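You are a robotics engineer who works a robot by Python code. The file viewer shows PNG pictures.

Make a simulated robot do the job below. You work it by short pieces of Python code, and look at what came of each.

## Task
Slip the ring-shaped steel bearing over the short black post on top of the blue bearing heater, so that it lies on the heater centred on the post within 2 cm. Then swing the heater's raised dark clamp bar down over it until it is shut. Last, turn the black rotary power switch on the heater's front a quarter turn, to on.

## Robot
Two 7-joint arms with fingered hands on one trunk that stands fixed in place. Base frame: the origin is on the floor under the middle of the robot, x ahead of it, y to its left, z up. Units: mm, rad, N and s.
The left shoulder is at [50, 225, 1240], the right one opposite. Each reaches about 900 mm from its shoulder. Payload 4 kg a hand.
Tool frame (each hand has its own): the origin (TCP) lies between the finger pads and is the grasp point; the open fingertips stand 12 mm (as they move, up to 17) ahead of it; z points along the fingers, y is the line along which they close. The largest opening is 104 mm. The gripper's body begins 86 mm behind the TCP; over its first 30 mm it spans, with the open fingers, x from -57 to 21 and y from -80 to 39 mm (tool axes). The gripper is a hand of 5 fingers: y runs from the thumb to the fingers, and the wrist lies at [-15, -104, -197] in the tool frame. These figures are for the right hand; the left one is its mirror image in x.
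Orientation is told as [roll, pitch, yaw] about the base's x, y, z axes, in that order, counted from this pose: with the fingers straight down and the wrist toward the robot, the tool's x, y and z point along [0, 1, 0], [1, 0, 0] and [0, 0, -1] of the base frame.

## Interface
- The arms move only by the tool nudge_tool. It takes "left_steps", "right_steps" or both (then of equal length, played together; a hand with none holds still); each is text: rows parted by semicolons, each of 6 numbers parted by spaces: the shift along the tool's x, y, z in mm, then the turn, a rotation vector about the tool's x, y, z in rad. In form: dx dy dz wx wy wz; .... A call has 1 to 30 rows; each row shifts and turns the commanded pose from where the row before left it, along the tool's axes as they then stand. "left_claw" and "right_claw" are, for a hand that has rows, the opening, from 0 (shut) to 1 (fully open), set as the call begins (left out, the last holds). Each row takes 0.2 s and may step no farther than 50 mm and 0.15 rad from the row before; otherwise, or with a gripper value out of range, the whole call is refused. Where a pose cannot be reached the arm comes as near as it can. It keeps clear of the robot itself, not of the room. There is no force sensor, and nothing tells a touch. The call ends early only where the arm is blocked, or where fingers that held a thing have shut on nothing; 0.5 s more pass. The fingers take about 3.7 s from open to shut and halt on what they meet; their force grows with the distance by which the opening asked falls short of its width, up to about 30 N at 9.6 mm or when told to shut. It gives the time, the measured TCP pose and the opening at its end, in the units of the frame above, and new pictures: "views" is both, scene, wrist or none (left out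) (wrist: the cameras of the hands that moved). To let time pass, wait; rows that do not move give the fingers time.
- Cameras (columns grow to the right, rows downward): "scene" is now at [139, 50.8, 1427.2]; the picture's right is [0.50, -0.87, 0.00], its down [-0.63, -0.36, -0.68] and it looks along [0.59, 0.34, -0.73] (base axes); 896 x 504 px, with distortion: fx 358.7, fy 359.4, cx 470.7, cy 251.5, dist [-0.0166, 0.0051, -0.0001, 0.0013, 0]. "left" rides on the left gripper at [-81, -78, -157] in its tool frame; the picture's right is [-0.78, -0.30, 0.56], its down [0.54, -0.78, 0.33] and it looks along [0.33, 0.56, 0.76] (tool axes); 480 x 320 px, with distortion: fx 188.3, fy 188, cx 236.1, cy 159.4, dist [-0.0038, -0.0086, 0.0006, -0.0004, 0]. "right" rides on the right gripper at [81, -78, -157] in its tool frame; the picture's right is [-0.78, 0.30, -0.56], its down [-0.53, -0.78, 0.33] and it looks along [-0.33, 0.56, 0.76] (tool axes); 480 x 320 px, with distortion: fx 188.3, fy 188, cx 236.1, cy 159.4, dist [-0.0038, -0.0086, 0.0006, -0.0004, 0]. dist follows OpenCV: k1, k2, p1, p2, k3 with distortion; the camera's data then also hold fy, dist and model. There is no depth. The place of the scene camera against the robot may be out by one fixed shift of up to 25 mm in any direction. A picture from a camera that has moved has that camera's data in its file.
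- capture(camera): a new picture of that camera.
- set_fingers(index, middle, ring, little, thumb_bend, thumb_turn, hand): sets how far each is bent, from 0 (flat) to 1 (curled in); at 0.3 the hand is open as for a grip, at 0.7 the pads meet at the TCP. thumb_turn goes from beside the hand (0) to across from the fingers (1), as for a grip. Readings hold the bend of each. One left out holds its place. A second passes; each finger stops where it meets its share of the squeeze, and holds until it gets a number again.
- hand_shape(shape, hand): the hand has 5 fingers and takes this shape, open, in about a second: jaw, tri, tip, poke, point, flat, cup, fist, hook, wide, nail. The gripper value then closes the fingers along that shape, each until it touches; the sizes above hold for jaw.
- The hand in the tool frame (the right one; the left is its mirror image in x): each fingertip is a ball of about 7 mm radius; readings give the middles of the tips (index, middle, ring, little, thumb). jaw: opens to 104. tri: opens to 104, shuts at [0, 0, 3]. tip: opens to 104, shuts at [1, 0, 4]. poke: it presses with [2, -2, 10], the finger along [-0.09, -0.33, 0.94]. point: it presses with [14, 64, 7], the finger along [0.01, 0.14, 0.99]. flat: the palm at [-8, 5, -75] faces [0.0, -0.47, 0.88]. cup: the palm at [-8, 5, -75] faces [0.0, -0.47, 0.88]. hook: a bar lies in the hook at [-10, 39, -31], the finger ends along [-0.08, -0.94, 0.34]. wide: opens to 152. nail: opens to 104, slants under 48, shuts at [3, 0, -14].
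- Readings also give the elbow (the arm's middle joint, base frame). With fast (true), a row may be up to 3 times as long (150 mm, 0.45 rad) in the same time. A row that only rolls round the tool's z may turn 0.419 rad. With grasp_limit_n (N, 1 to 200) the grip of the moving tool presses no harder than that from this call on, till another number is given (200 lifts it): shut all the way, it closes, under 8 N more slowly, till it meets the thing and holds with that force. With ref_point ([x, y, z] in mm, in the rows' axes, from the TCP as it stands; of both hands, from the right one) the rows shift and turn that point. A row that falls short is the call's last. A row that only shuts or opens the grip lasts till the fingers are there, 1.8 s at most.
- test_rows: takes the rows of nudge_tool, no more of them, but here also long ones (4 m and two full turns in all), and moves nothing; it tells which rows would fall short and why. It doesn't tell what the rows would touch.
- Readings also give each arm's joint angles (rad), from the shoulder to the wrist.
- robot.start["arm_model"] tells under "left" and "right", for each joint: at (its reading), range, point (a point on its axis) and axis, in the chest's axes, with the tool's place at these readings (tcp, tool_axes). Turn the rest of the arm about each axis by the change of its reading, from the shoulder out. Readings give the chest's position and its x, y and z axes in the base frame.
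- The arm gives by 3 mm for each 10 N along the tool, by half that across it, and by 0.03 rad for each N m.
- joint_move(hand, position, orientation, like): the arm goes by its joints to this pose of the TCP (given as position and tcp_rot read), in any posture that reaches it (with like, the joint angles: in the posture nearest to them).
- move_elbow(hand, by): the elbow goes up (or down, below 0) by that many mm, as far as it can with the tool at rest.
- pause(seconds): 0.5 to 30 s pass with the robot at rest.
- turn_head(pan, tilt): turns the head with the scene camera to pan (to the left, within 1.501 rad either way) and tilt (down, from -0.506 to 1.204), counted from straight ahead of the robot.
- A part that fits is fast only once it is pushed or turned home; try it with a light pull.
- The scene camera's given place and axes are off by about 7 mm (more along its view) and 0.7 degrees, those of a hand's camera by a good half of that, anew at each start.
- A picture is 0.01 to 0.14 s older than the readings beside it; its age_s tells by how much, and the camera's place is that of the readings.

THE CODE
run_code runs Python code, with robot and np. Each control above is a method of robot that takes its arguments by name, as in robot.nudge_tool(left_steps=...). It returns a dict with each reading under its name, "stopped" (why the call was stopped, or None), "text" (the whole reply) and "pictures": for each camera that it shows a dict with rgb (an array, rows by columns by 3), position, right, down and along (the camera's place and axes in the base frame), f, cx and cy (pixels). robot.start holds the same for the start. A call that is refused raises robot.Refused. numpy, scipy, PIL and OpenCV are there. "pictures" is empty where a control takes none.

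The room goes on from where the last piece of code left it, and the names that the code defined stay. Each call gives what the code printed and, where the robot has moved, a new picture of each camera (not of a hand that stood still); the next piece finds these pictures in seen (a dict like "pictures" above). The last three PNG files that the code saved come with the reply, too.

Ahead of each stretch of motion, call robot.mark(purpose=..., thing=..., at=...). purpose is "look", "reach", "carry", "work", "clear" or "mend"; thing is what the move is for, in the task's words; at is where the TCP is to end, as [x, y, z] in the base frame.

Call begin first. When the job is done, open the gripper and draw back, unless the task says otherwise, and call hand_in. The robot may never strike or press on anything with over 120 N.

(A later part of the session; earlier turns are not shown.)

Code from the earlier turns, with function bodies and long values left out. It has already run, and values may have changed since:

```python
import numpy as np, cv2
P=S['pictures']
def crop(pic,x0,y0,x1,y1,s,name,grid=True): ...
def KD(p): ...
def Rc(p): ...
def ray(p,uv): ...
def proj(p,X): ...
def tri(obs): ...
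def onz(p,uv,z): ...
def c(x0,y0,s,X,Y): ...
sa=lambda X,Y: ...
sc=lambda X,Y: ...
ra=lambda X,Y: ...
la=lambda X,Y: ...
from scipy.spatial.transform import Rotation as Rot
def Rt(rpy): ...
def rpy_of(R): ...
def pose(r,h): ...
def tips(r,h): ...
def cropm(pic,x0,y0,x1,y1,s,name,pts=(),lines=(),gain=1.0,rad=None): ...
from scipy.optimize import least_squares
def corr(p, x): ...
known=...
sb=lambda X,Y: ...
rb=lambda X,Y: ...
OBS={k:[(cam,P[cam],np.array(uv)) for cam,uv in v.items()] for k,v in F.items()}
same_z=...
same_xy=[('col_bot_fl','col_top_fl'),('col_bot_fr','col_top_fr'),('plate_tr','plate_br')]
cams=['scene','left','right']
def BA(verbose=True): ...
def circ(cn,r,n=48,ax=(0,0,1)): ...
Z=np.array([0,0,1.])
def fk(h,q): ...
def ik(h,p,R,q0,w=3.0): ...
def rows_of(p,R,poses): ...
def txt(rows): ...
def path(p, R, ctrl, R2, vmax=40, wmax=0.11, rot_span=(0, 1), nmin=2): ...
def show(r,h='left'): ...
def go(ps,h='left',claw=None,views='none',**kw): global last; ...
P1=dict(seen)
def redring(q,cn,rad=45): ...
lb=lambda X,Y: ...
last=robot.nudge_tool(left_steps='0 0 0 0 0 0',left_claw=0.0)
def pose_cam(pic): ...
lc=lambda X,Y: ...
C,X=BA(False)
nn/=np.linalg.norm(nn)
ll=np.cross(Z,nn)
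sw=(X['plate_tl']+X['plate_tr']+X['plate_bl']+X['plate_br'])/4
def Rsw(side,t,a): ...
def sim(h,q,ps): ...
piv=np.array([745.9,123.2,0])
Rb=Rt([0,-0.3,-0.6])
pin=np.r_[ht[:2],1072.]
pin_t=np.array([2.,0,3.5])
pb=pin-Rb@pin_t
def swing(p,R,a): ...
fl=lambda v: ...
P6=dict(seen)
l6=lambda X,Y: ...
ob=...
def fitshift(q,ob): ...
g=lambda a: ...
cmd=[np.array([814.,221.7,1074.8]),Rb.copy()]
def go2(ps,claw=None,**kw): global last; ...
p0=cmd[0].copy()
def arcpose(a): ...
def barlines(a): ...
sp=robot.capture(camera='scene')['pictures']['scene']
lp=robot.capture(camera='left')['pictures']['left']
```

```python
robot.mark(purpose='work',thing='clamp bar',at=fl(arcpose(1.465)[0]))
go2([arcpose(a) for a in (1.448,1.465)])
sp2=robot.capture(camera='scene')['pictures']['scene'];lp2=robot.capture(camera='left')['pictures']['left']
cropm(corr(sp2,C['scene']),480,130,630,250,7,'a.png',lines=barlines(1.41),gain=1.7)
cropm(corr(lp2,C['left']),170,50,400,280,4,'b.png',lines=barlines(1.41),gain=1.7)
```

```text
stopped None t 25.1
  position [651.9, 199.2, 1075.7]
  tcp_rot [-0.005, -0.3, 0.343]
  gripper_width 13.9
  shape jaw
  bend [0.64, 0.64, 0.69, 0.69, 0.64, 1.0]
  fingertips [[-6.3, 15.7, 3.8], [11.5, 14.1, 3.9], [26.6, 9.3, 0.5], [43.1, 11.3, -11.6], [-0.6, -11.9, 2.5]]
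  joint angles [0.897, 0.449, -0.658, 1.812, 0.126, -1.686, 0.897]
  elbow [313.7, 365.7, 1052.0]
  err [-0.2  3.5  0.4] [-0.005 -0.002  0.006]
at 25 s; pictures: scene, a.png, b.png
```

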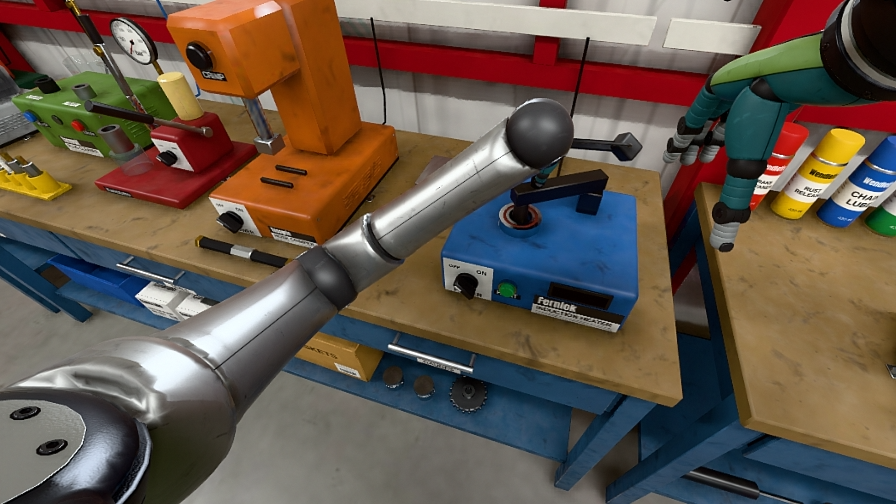

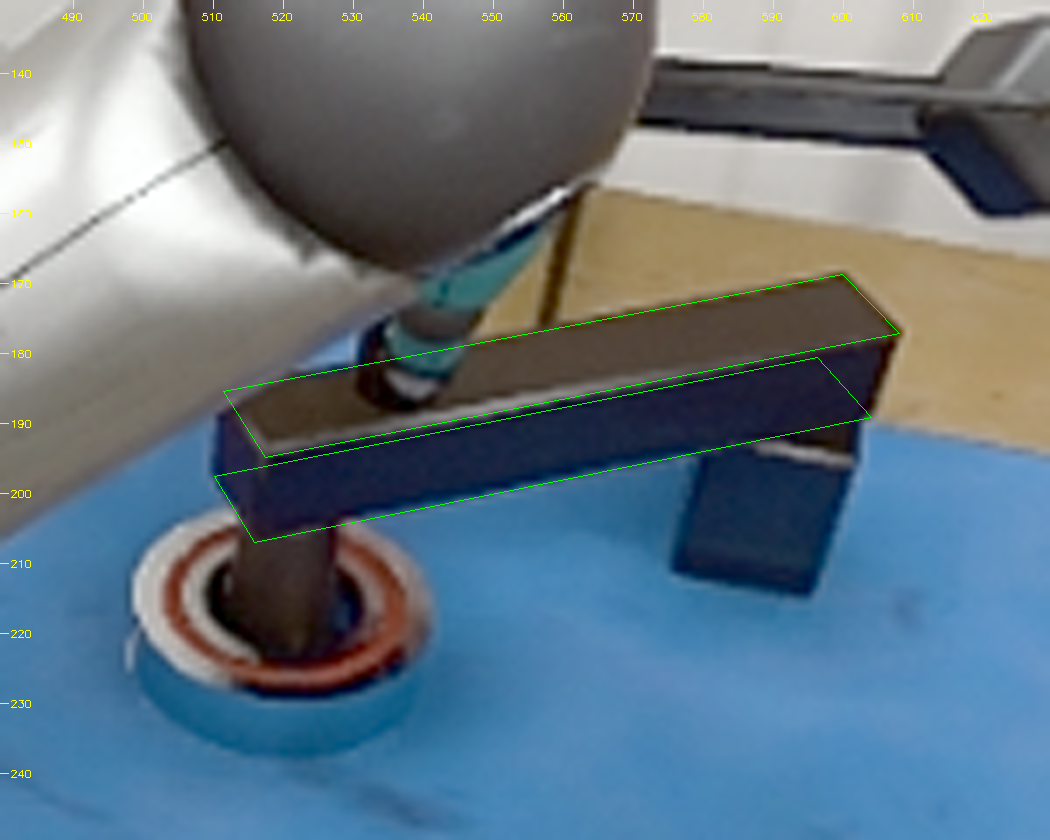

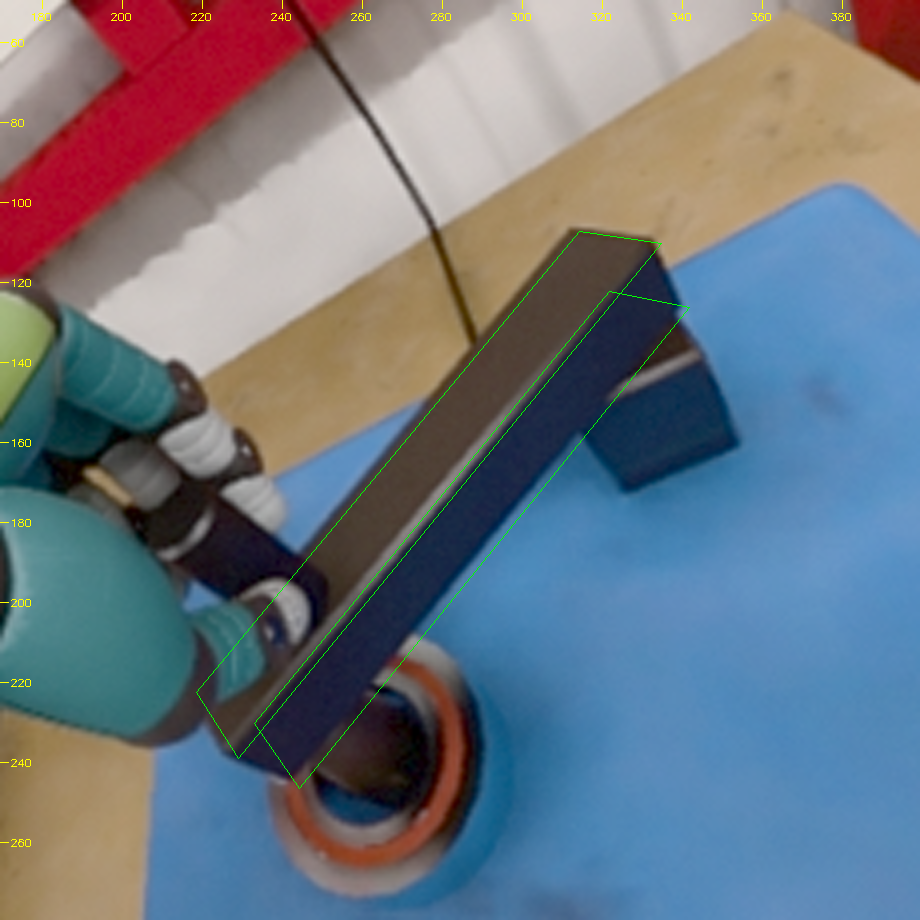

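```python
T=0.33
def swpose(a,back=0):
    # a: fin angle from upright, clockwise seen from the front
    Ra=Rot.from_rotvec(nn*a).as_matrix();R=Rsw(-1,T,a)
    return (sw+Ra@(-23*nn+6*Z)-back*R[:,2],R)
p,R=cmd[0].copy(),cmd[1].copy()
up=[(p,R),(p+10*Z,R),(p+32*Z,R),(p+52*Z,R)]
pre,Rpre=swpose(-np.pi/4,48)
ps=path(up[-1][0],R,[up[-1][0]+[-130,15,25],pre+[-45,0,120],pre],Rpre,vmax=36,wmax=.125)
turn=[swpose(a) for a in np.linspace(-np.pi/4,np.pi/4+.15,5)]
print(len(ps))
print(robot.test_rows(left_steps=txt(rows_of(p,R,up[1:]+ps+turn)))['text'])
# clearance of rough hand balls to bench and heater
balls=[([0,-28,3],8),([-6,28,4],8),([27,28,1],8),([43,32,-12],8),([0,-42,-45],13),([0,-60,-90],22),([45,50,-50],13),([-10,50,-50],13),([15,-104,-197],48),([-81,-78,-157],26)]
def boxd(x,lo,hi): return np.linalg.norm(np.maximum(0,np.maximum(np.array(lo)-x,x-np.array(hi))))
def clear(p,R):
    o=[]
    for b,r in balls:
        w=p+R@np.array(b,float)-sw;x=np.array([w@nn,w@ll,w[2]+sw[2]])
        o.append((boxd(x,[-86,-400,700],[600,1500,857])-r,boxd(x,[0,-285,856],[290,52,970])-r))
    return np.array(o).min(0).round()
for a_,b_ in ps+turn: print(a_.round(),clear(a_,b_))
print(tri([(corr(P['scene'],C['scene']),np.array([389,346.])),(corr(P1['left'],C['left']),np.array([360,246.]))]))
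```

```text
14
left hand would fall short: row 10, 11, 12, 13, 14 (row 10: joint 4 at its end (1 is at the shoulder); short by 20.0 mm and 0.07 rad; another posture of the arm reaches the last pose)
left fingertips at the last pose, as now bent (base frame): [[487.0, 245.0, 899.0], [497.0, 235.0, 910.0], [499.0, 225.0, 924.0], [497.0, 208.0, 933.0], [484.0, 257.0, 925.0]]
[ 641.  197. 1129.] [252. 139.]
[ 618.  200. 1131.] [252. 139.]
[ 589.  205. 1130.] [249. 136.]
[ 561.  211. 1124.] [242. 129.]
[ 534.  217. 1115.] [231. 119.]
[ 508.  224. 1103.] [218. 107.]
[ 485.  230. 1087.] [201.  97.]
[ 464.  237. 1067.] [180.  88.]
[ 448.  243. 1044.] [157.  80.]
[ 435.  249. 1018.] [131.  75.]
[429. 253. 990.] [103.  70.]
[429. 256. 961.] [75. 61.]
[434. 257. 938.] [53. 53.]
[437. 257. 927.] [42. 51.]
[484. 257. 916.] [22.  5.]
[484. 255. 918.] [42.  5.]
[485. 253. 918.] [44.  5.]
[486. 250. 917.] [29.  5.]
[486. 248. 916.] [9. 5.]
(array([375.177, 362.988, 776.17 ]), [array([ 0.7, -0.2]), array([-0.4,  0.9])])
at 25 s; pictures: scene
```

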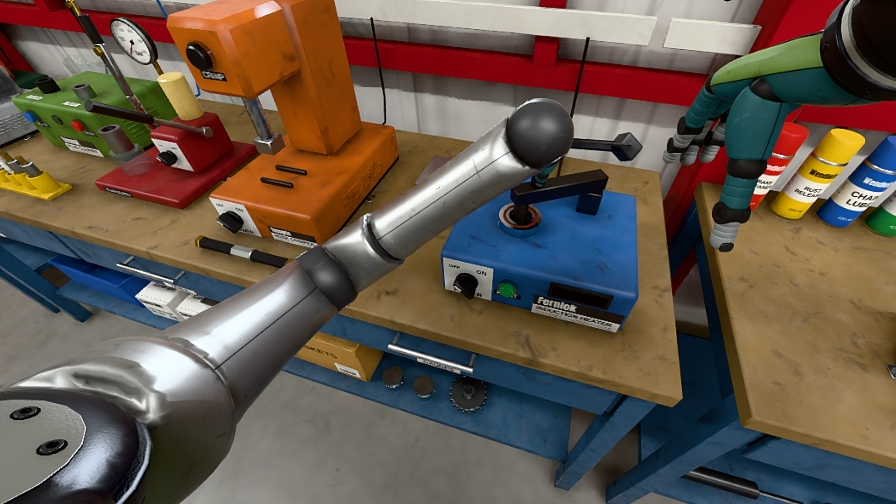

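```python
T=0.38
def swpose(a,back=0):
    Ra=Rot.from_rotvec(nn*a).as_matrix();R=Rsw(-1,T,a)
    return (sw+Ra@(-23.5*nn+6*Z)-back*R[:,2],R)
pre,Rpre=swpose(-np.pi/4,45)
turn=[swpose(a) for a in np.linspace(-np.pi/4,np.pi/4+.15,7)]
cand={}
for dy in (0,60,110):
  for s0 in (0.1,0.35):
    ps=path(up[-1][0],R,[up[-1][0]+[-110,15+dy*.6,15],pre+[-20,dy,70],pre],Rpre,vmax=36,wmax=.135,rot_span=(s0,1))
    cand[dy,s0]=ps
    wd=min(np.linalg.norm(a_+b_@[15,-104,-197]-[50,225,1240]) for a_,b_ in ps)
    print(dy,s0,len(ps),round(wd),np.array([clear(*x) for x in ps]).min(0),robot.test_rows(left_steps=txt(rows_of(p,R,up[3:]+ps+turn)[:30]))['text'].split('\n')[0])
print([round(np.linalg.norm(a_+b_@[15,-104,-197]-[50,225,1240])) for a_,b_ in turn],[clear(*x) for x in turn])
```

```text
0 0.1 14 259 [43. 46.] every row is in reach
0 0.35 18 252 [43. 46.] every row is in reach
60 0.1 14 265 [43. 45.] every row is in reach
60 0.35 18 256 [43. 43.] every row is in reach
110 0.1 14 273 [43. 40.] every row is in reach
110 0.35 18 263 [43. 38.] every row is in reach
[424, 393, 364, 340, 324, 319, 327] [array([24.,  5.]), array([38.,  5.]), array([46.,  5.]), array([44.,  5.]), array([36.,  5.]), array([24.,  5.]), array([11.,  5.])]
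at 25 s; pictures: scene
```

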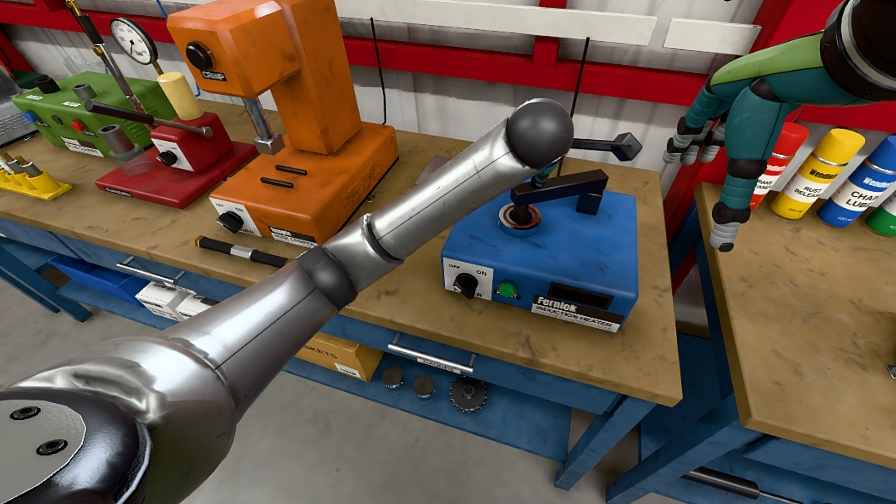

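```python
robot.mark(purpose='clear',thing='clamp bar',at=fl(up[-1][0]))
go2(up,claw=0.38)
robot.mark(purpose='reach',thing='rotary power switch',at=fl(swpose(-np.pi/4)[0]))
if last['stopped'] is None: go2(cand[60,0.1])
```

```text
stopped None t 27.4
  position [651.1, 196.8, 1127.4]
  tcp_rot [-0.005, -0.3, 0.331]
  gripper_width 39.8
  shape jaw
  bend [0.55, 0.55, 0.55, 0.55, 0.55, 1.0]
  fingertips [[-5.6, 27.0, 4.0], [10.7, 27.5, 3.7], [27.7, 27.2, 0.9], [43.2, 28.8, -11.8], [-0.4, -26.6, 2.8]]
  joint angles [0.997, 0.419, -0.627, 1.805, 0.173, -1.773, 0.838]
  elbow [329.5, 355.0, 1078.2]
  err [-1.   1.1  0.1] [-0.005 -0.002 -0.006]
stopped None t 30.6
  position [437.6, 259.7, 927.3]
  tcp_rot [1.195, -0.786, -1.337]
  gripper_width 39.8
  shape jaw
  bend [0.55, 0.55, 0.55, 0.55, 0.55, 1.0]
  fingertips [[-5.6, 27.0, 4.0], [10.7, 27.5, 3.7], [27.7, 27.2, 0.9], [43.2, 28.8, -11.8], [-0.4, -26.6, 2.8]]
  joint angles [-0.286, 1.136, -0.6, 2.03, -2.03, -0.768, 2.019]
  elbow [19.2, 537.6, 1083.6]
  err [-2.5  1.  -0.9] [ 0.    -0.003 -0.   ]
at 31 s; pictures: scene, left
```

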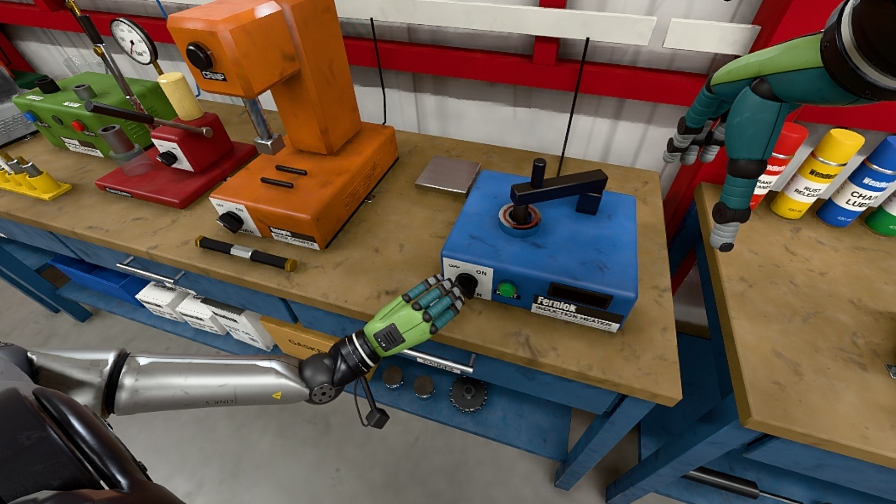

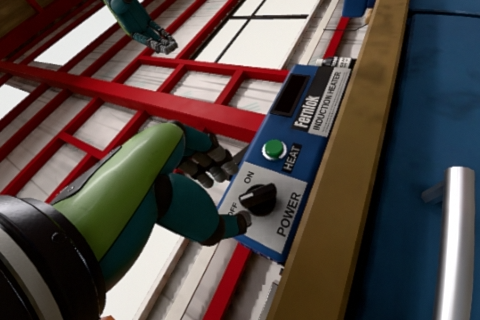

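```python
P7=dict(seen);q7=corr(P7['left'],C['left']);s7=corr(P7['scene'],C['scene'])
def swlines(a):
    Ra=Rot.from_rotvec(nn*a).as_matrix()
    rect=lambda d,w,h0,h1:np.array([sw+Ra@(-d*nn+u*ll+v*Z) for u,v in ((w,h0),(w,h1),(-w,h1),(-w,h0),(w,h0))])
    return [rect(31,6,-22,22),rect(31.5,2,4,21),circ(sw-5*nn,23,ax=nn),np.array([X[k] for k in ('plate_tl','plate_tr','plate_br','plate_bl','plate_tl')])]
cropm(q7,205,130,325,265,8,'a.png',lines=swlines(-np.pi/4),gain=1.8)
cropm(q7,205,130,325,265,8,'b.png',gain=1.8)
cropm(s7,410,250,525,330,9,'c.png',tips(last,'left'),lines=swlines(-np.pi/4),gain=1.6,rad=7)
print(pose_cam(P7['left'])[0],fk('left',last['left_joint angles'])[0],cmd[0])
turn=[swpose(a) for a in np.linspace(-np.pi/4,np.pi/4+.2,20)]
print(robot.test_rows(left_steps=txt(rows_of(cmd[0],cmd[1],turn)))['text'])
for q_,e in sim('left',np.array(last['left_joint angles']),turn)[::3]: print(q_.round(2),round(e,1),fk('left',q_)[2][3].round())
```

```text
[437.409 258.314 927.27 ] [438.179 258.568 928.727] [440.086 258.745 928.162]
every row is in reach
left fingertips at the last pose, as now bent (base frame): [[488.0, 239.0, 890.0], [497.0, 228.0, 898.0], [502.0, 215.0, 907.0], [501.0, 197.0, 916.0], [483.0, 264.0, 938.0]]
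[-0.13  1.05 -0.64  1.91 -2.07 -0.68  2.09] 0.0 [  42.  522. 1054.]
[-0.2   1.07 -0.51  2.03 -1.89 -0.41  1.73] 0.0 [  32.  527. 1063.]
[-0.08  1.16 -0.61  2.13 -1.16 -0.33  0.9 ] 0.1 [  54.  542. 1090.]
[ 0.27  1.25 -0.97  2.21 -0.54 -0.49  0.22] 0.0 [  95.  552. 1121.]
[ 0.5   1.21 -1.15  2.27 -0.16 -0.72 -0.28] 0.0 [ 124.  546. 1122.]
[ 0.63  1.12 -1.24  2.29  0.02 -1.01 -0.6 ] 0.0 [ 156.  532. 1107.]
[ 0.72  1.   -1.31  2.27  0.08 -1.3  -0.83] 0.0 [ 190.  509. 1089.]
at 31 s; pictures: scene, a.png, b.png, c.png
```

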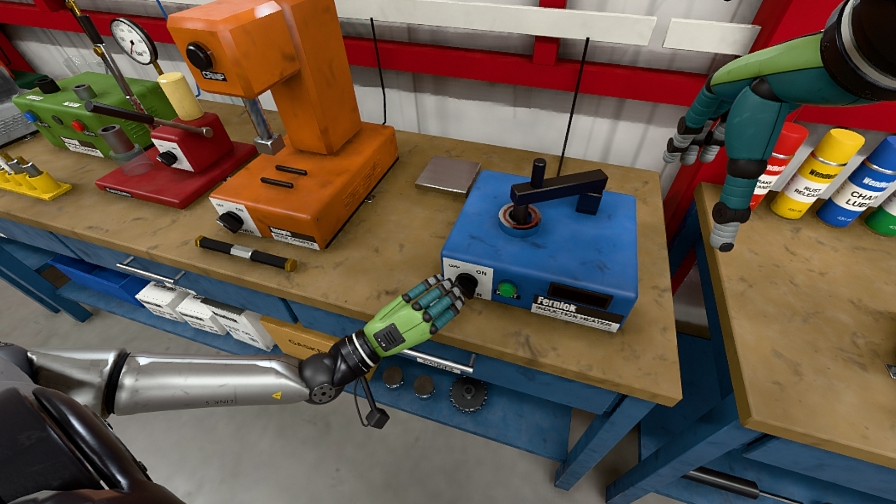

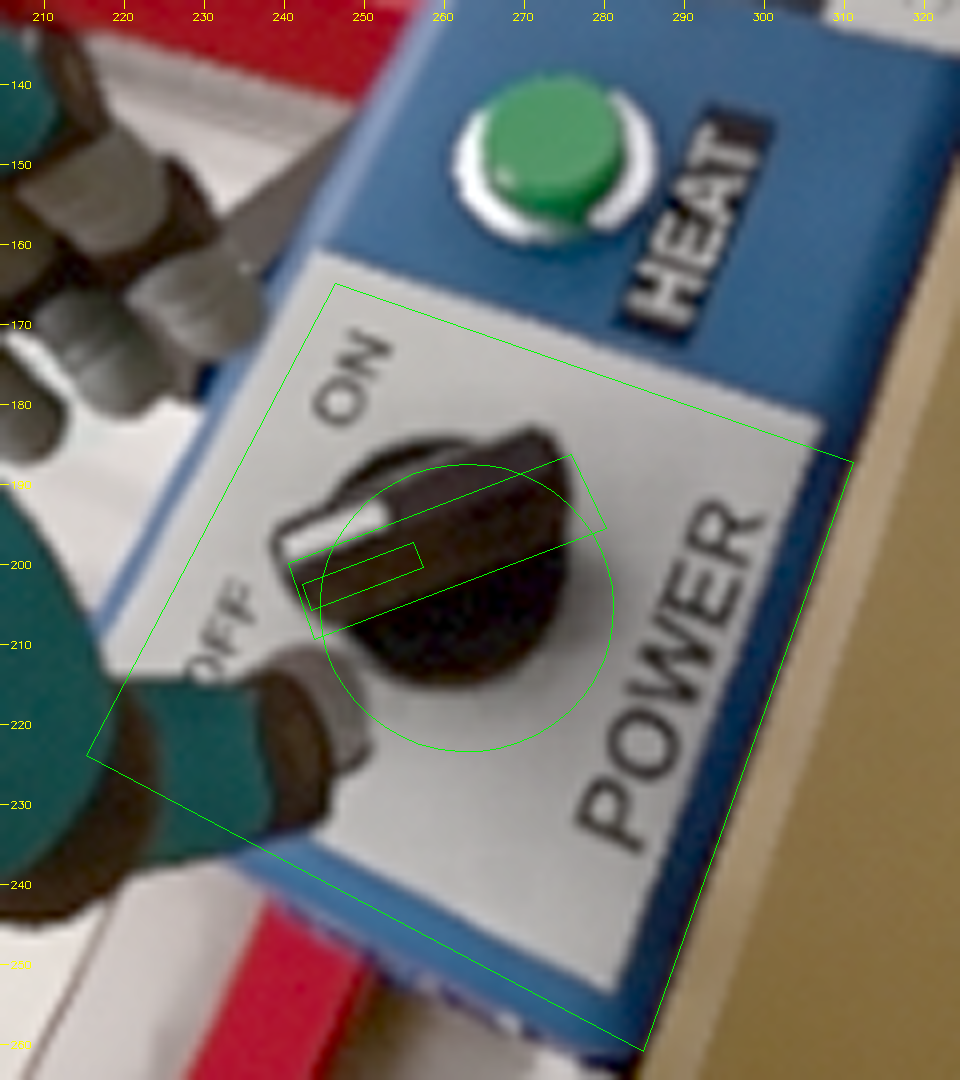

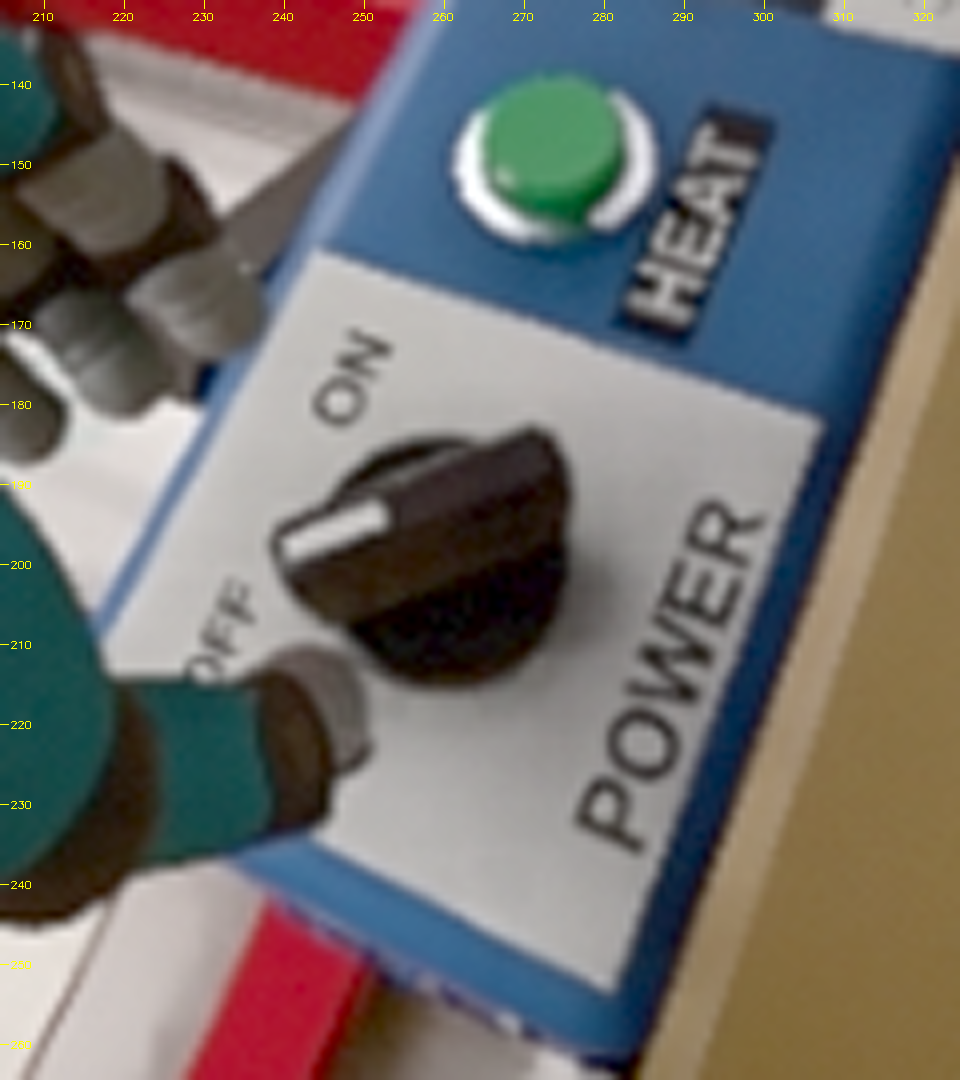

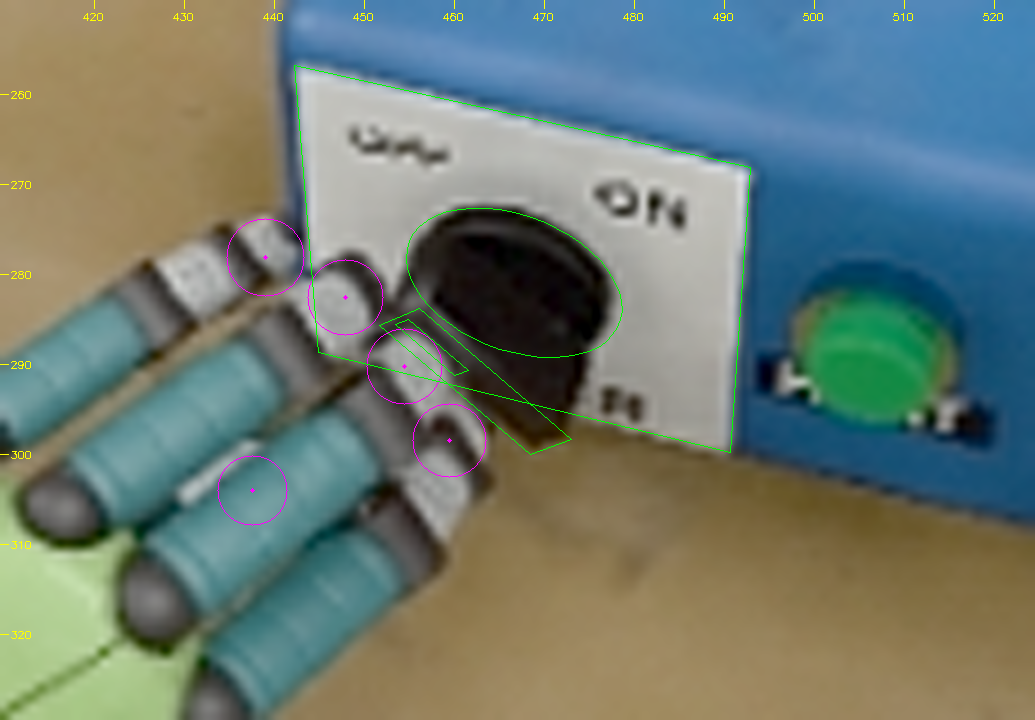

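```python
L7=P7['left'];l7=lambda X,Y:np.array(c(205,130,8,X,Y))
new7=dict(plate_tr=(315,249),plate_br=(825,420),plate_bl=(614,996),fin_tip=(284,548),fin_mark_in=(386,510),green=(553,136))
print(fitshift(q7,[(X[k],l7(*v)) for k,v in new7.items()]))
for k,v in new7.items(): OBS[k].append(('left',L7,l7(*v)))
for k,(Xk,uv) in zip(['handle_top','bar_root_topback','bar_root_topfront','col_top_fl','col_top_fr','col_bot_fl','col_bot_fr','bar_tip_topback'],ob): OBS[k].append(('left',P6['left'],uv))
t6=pose_cam(P6['left'])
def BA2(extra=()):
    names=list(OBS);pics=[]
    for k in names:
        for cm,p,uv in OBS[k]:
            if cm!='scene' and not any(p is o for o in pics): pics.append(p)
    npc=len(pics);o0=18+6*npc
    x0=np.r_[np.concatenate([C[cm] for cm in cams]),np.zeros(6*npc),np.concatenate([X[k] for k in names])]
    def res(x,rep=False):
        Cc={cm:x[6*i:6*i+6] for i,cm in enumerate(cams)}
        E={id(p):x[18+6*i:24+6*i] for i,p in enumerate(pics)}
        Xs={k:x[o0+3*i:o0+3+3*i] for i,k in enumerate(names)}
        r=[Cc['scene']/[12,12,14,.008,.008,.008],Cc['left']/[2.5,2.5,3.5,.005,.005,.005],Cc['right']/[2.5,2.5,3.5,.005,.005,.005]]+[e/[1.3,1.3,1.3,.003,.003,.003] for e in E.values()]
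        cache={}
        def g(cm,p,own):
            if (id(p),own) not in cache: cache[id(p),own]=corr(p,Cc[cm]+(0 if own else E.get(id(p),0)))
            return cache[id(p),own]
        for cm,p,Xk,uv,s in list(known)+list(extra): r.append((proj(g(cm,p,True),Xk)[0]-uv)/(s*1.3))
        for k in names:
            for cm,p,uv in OBS[k]: r.append((proj(g(cm,p,False),Xs[k])[0]-uv)/0.45)
        for a,b in same_z: r.append([(Xs[a][2]-Xs[b][2])/0.3])
        for a,b in same_xy: r.append((Xs[a][:2]-Xs[b][:2])/0.3)
        return (Cc,E,Xs) if rep else np.concatenate(r)
    s=least_squares(res,x0,x_scale=np.r_[np.tile([1,1,1,.002,.002,.002],3+npc),np.ones(len(x0)-o0)],loss='soft_l1',f_scale=2,max_nfev=30)
    print('cost',s.cost,len(s.fun)-len(x0));return res(s.x,True)
C2,E2,X2=BA2();print(C2)
for e in E2.values():print(e)
for k in X2:print(k,X2[k].round(1),(X2[k]-X[k]).round(1))
q7b=corr(L7,C2['left']);print(fitshift(q7b,[(X2[k],l7(*v)) for k,v in new7.items()]))
pc,Rcam=pose_cam(L7);tt=pc+np.array(last['left_fingertips'])@Rcam.T
cropm(q7b,180,130,290,250,8,'a.png',tt,gain=1.8,rad=7)
cropm(corr(P7['scene'],C2['scene']),350,260,490,435,6,'b.png',list(tt)+[q7b['position'],pc+Rcam@[15,-104,-197]],gain=1.6,rad=7)
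```

```text
(array([ 0.203,  4.912, -6.03 ]), array([ 0.1, -0.1, -0.1,  0. , -0.1, -0.2, -0.8,  0.6,  0.6, -0.3,  0.3, -0. ]))
cost 39.20088084196332 156
{'scene': array([ 7.28 , -5.707,  1.135,  0.002,  0.002, -0.002]), 'left': array([ 2.57 ,  0.53 ,  1.65 , -0.006,  0.003, -0.007]), 'right': array([-1.766,  2.807, -6.323, -0.003, -0.002,  0.   ])}
[ 0.598  1.557 -0.886 -0.002  0.001  0.   ]
[ 1.428 -0.108  0.444 -0.    -0.001  0.001]
[-0.067  0.089 -0.27  -0.     0.002 -0.   ]
[-0.022  0.444 -0.174 -0.001 -0.001 -0.002]
[-1.335 -0.615 -0.302 -0.     0.    -0.   ]
[-0.239  2.097  0.243 -0.002 -0.001 -0.   ]
post_top [ 634.8  219.7 1020.8] [-3.9 -2.   3.5]
handle_top [ 804.2  221.3 1100.3] [-6.1 -2.8  3.6]
bar_tip_topfront [ 817.6  261.9 1049.2] [-5.6 -3.   3.9]
bar_tip_botfront [ 818.1  261.6 1023.1] [-5.5 -2.9  3.9]
bar_tip_topback [ 842.   247.9 1049.2] [-5.7 -3.2  3.9]
bar_root_topfront [ 720.5  114.9 1050. ] [-3.9 -1.4  2.9]
bar_root_topback [ 743.9  100.  1050.1] [-4.3 -1.9  3. ]
col_bot_fl [718.3 135.5 973.2] [-4.9 -1.4  4. ]
col_bot_fr [726.9  99.  973.2] [-5.4 -1.3  4. ]
col_top_fl [ 718.4  135.5 1019.7] [-4.9 -1.4  3.7]
col_top_fr [ 727.    99.1 1019.7] [-5.4 -1.2  3.7]
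ring_top [431.7 443.9 880.8] [-1.9 -1.8  3.8]
plate_tl [494.1 301.9 962. ] [-2.3 -1.7  3.4]
plate_tr [515.4 212.  962. ] [-2.8 -1.5  3.4]
plate_br [515.4 211.9 869. ] [-2.7 -1.4  3.4]
green [508.9 180.5 926. ] [-2.8 -1.2  3.6]
label_br [567.2 -13.2 865. ] [-3.5 -0.2  3.9]
label_bl [532.9 136.8 865. ] [-3.  -1.   3.9]
pad_fr [769.9 416.3 880. ] [-3.9 -3.   4.8]
pad_br [898.9 445.2 880. ] [-4.7 -3.5  4.8]
fin_tip [470.6 264.5 930.2] [-2.2 -1.8  2.9]
fin_mark_in [473.1 252.8 918.7] [-2.6 -1.3  3.8]
plate_bl [494.2 302.1 869.1] [-2.3 -1.6  3.4]
ring_held [ 635.6  222.8 1059.1] [-3.9 -1.8  3.1]
(array([ 1.244,  2.474, -0.267]), array([-0. , -0. , -0. , -0.1,  0.2, -0.2, -0.3,  0.6,  0.2, -0.2, -0. , -0. ]))
at 31 s; pictures: a.png, b.png
```

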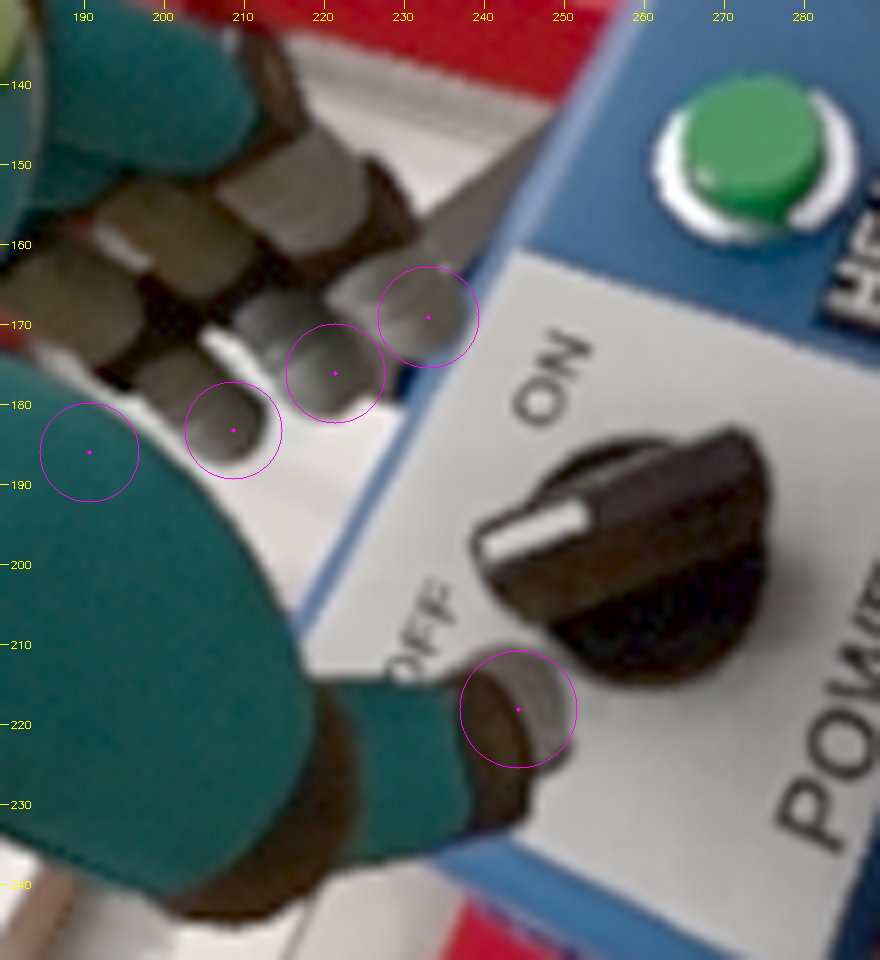

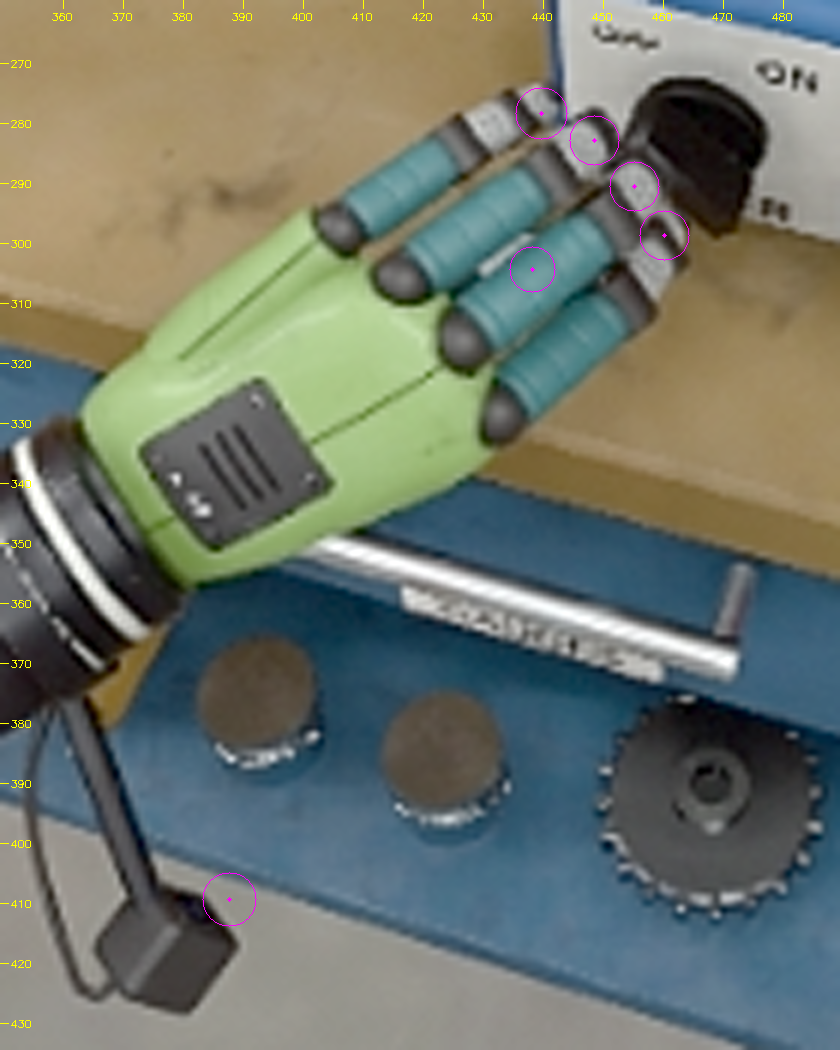

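```python
C,X=C2,X2
sw=(X['plate_tl']+X['plate_tr']+X['plate_bl']+X['plate_br'])/4;print(sw)
cmd[0]=np.array([438.5,260.2,927.2])
g0,R0s=swpose(-np.pi/4)
robot.mark(purpose='reach',thing='rotary power switch',at=fl(g0))
go2(path(cmd[0],cmd[1],[swpose(-np.pi/4,25)[0],g0],R0s,vmax=14),claw=0.3)
go2([(g0,R0s)],claw=0.0,grasp_limit_n=30)
sp=robot.capture(camera='scene')['pictures']['scene'];lp=robot.capture(camera='left')['pictures']['left']
cropm(corr(lp,C['left']),185,125,305,260,7,'a.png',gain=1.9)
cropm(corr(sp,C['scene']),410,240,525,330,8,'b.png',gain=1.6)
```

```text
[504.781 256.957 915.527]
stopped None t 31.9
  position [480.8, 254.6, 922.3]
  tcp_rot [1.192, -0.785, -1.334]
  gripper_width 30.6
  shape jaw
  bend [0.58, 0.58, 0.58, 0.58, 0.58, 1.0]
  fingertips [[-6.8, 22.4, 4.1], [11.7, 23.0, 3.3], [26.8, 23.1, -0.4], [42.7, 24.7, -12.1], [-0.1, -22.9, 3.2]]
  joint angles [-0.136, 1.051, -0.637, 1.937, -2.054, -0.67, 2.07]
  elbow [40.0, 522.5, 1053.6]
  err [-0.1 -1.   2.5] [ 0.001 -0.001  0.   ]
stopped None t 34.0
  position [479.7, 252.7, 921.4]
  tcp_rot [1.193, -0.786, -1.339]
  gripper_width 0.5
  shape jaw
  bend [0.67, 0.68, 0.71, 0.71, 0.66, 1.0]
  fingertips [[-7.0, 7.6, 4.7], [10.6, 9.0, 4.5], [26.8, 1.2, -0.3], [42.8, 2.4, -12.2], [-0.7, -11.9, 3.0]]
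  joint angles [-0.138, 1.054, -0.639, 1.937, -2.059, -0.675, 2.075]
  elbow [42.2, 524.8, 1055.5]
  err [-1.2 -2.9  1.6] [-0.    -0.002 -0.004]
at 34 s; pictures: scene, left, a.png, b.png
```

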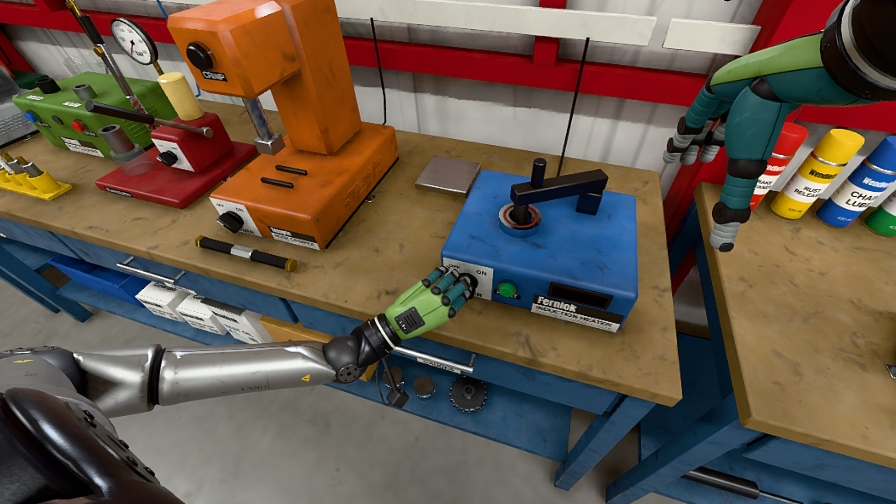

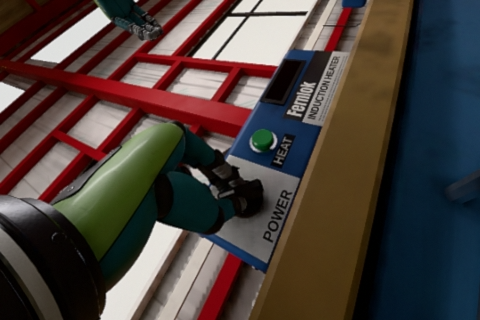

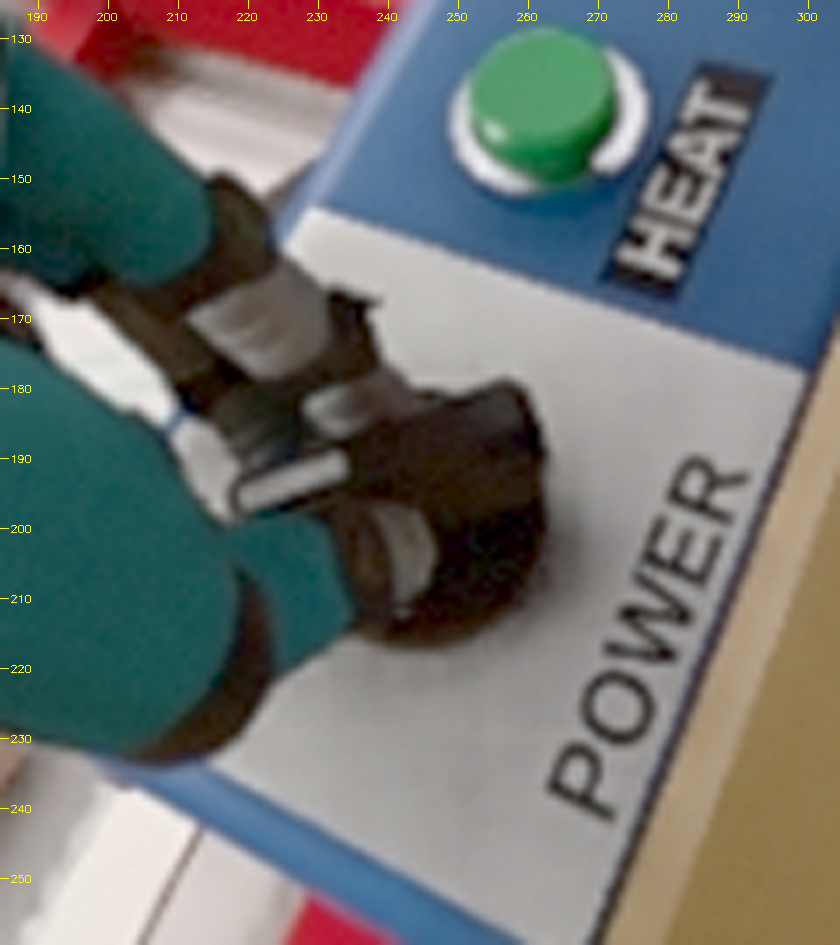

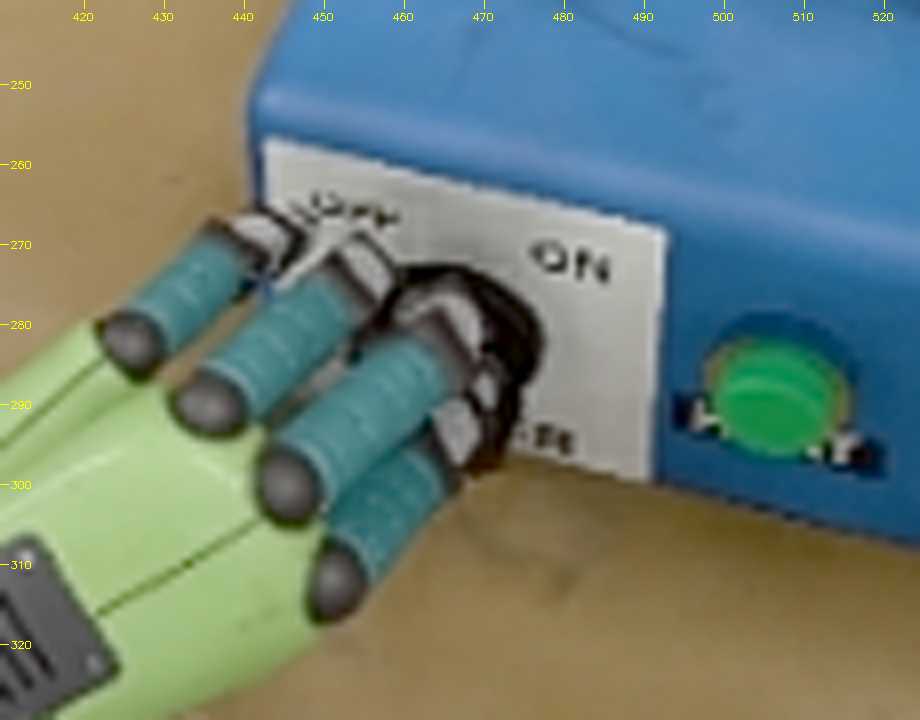

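```python
ax0=sw-1.2*R0s[:,1]
def turnpose(b):
    Ra=Rot.from_rotvec(nn*b).as_matrix();return (ax0+Ra@(g0-ax0),Ra@R0s)
n=20;v=np.minimum(1,np.minimum(np.arange(n)+1,n-np.arange(n))/2.5);bs=np.cumsum(v)/v.sum()*1.60
robot.mark(purpose='work',thing='rotary power switch',at=fl(turnpose(1.6)[0]))
go2([turnpose(b) for b in bs]);print(last['text'][:300])
sp=robot.capture(camera='scene')['pictures']['scene'];lp=robot.capture(camera='left')['pictures']['left']
cropm(corr(lp,C['left']),185,125,305,260,7,'a.png',gain=1.9)
cropm(corr(lp,C['left']),185,125,305,260,7,'c.png',gain=1.9,lines=swlines(np.pi/4))
cropm(corr(sp,C['scene']),410,240,525,330,8,'b.png',gain=1.6)
```

```text
stopped None t 38.5
  position [482.3, 244.4, 917.9]
  tcp_rot [1.18, 0.812, -1.347]
  gripper_width 0.4
  shape jaw
  bend [0.67, 0.69, 0.71, 0.71, 0.66, 1.0]
  fingertips [[-7.0, 7.6, 4.7], [10.9, 8.2, 3.9], [26.8, 1.2, -0.3], [42.8, 2.4, -12.2], [-1.1, -13.5, 3.0]]
  joint angles [0.661, 1.021, -1.244, 2.29, 0.084, -1.234, -0.803]
  elbow [177.2, 517.8, 1088.0]
  err [-0.7 -2.8 -0. ] [-0.004  0.007 -0.006]
t: 38.5
left_position: [482.3, 244.4, 917.9]
left_tcp_rot: [1.18, 0.812, -1.347]
left_gripper_width: 0.4
left_shape: jaw
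left_bend: [0.67, 0.69, 0.71, 0.71, 0.66, 1.0]
left_fingertips: [[-7.0, 7.6, 4.7], [10.9, 8.2, 3.9], [26.8, 1.2, -0.3], [42.8, 2.4, -12.2], [-1.1, -13.5, 3.0]]
left_joint angles:
at 38 s; pictures: scene, left, a.png, c.png, b.png
```

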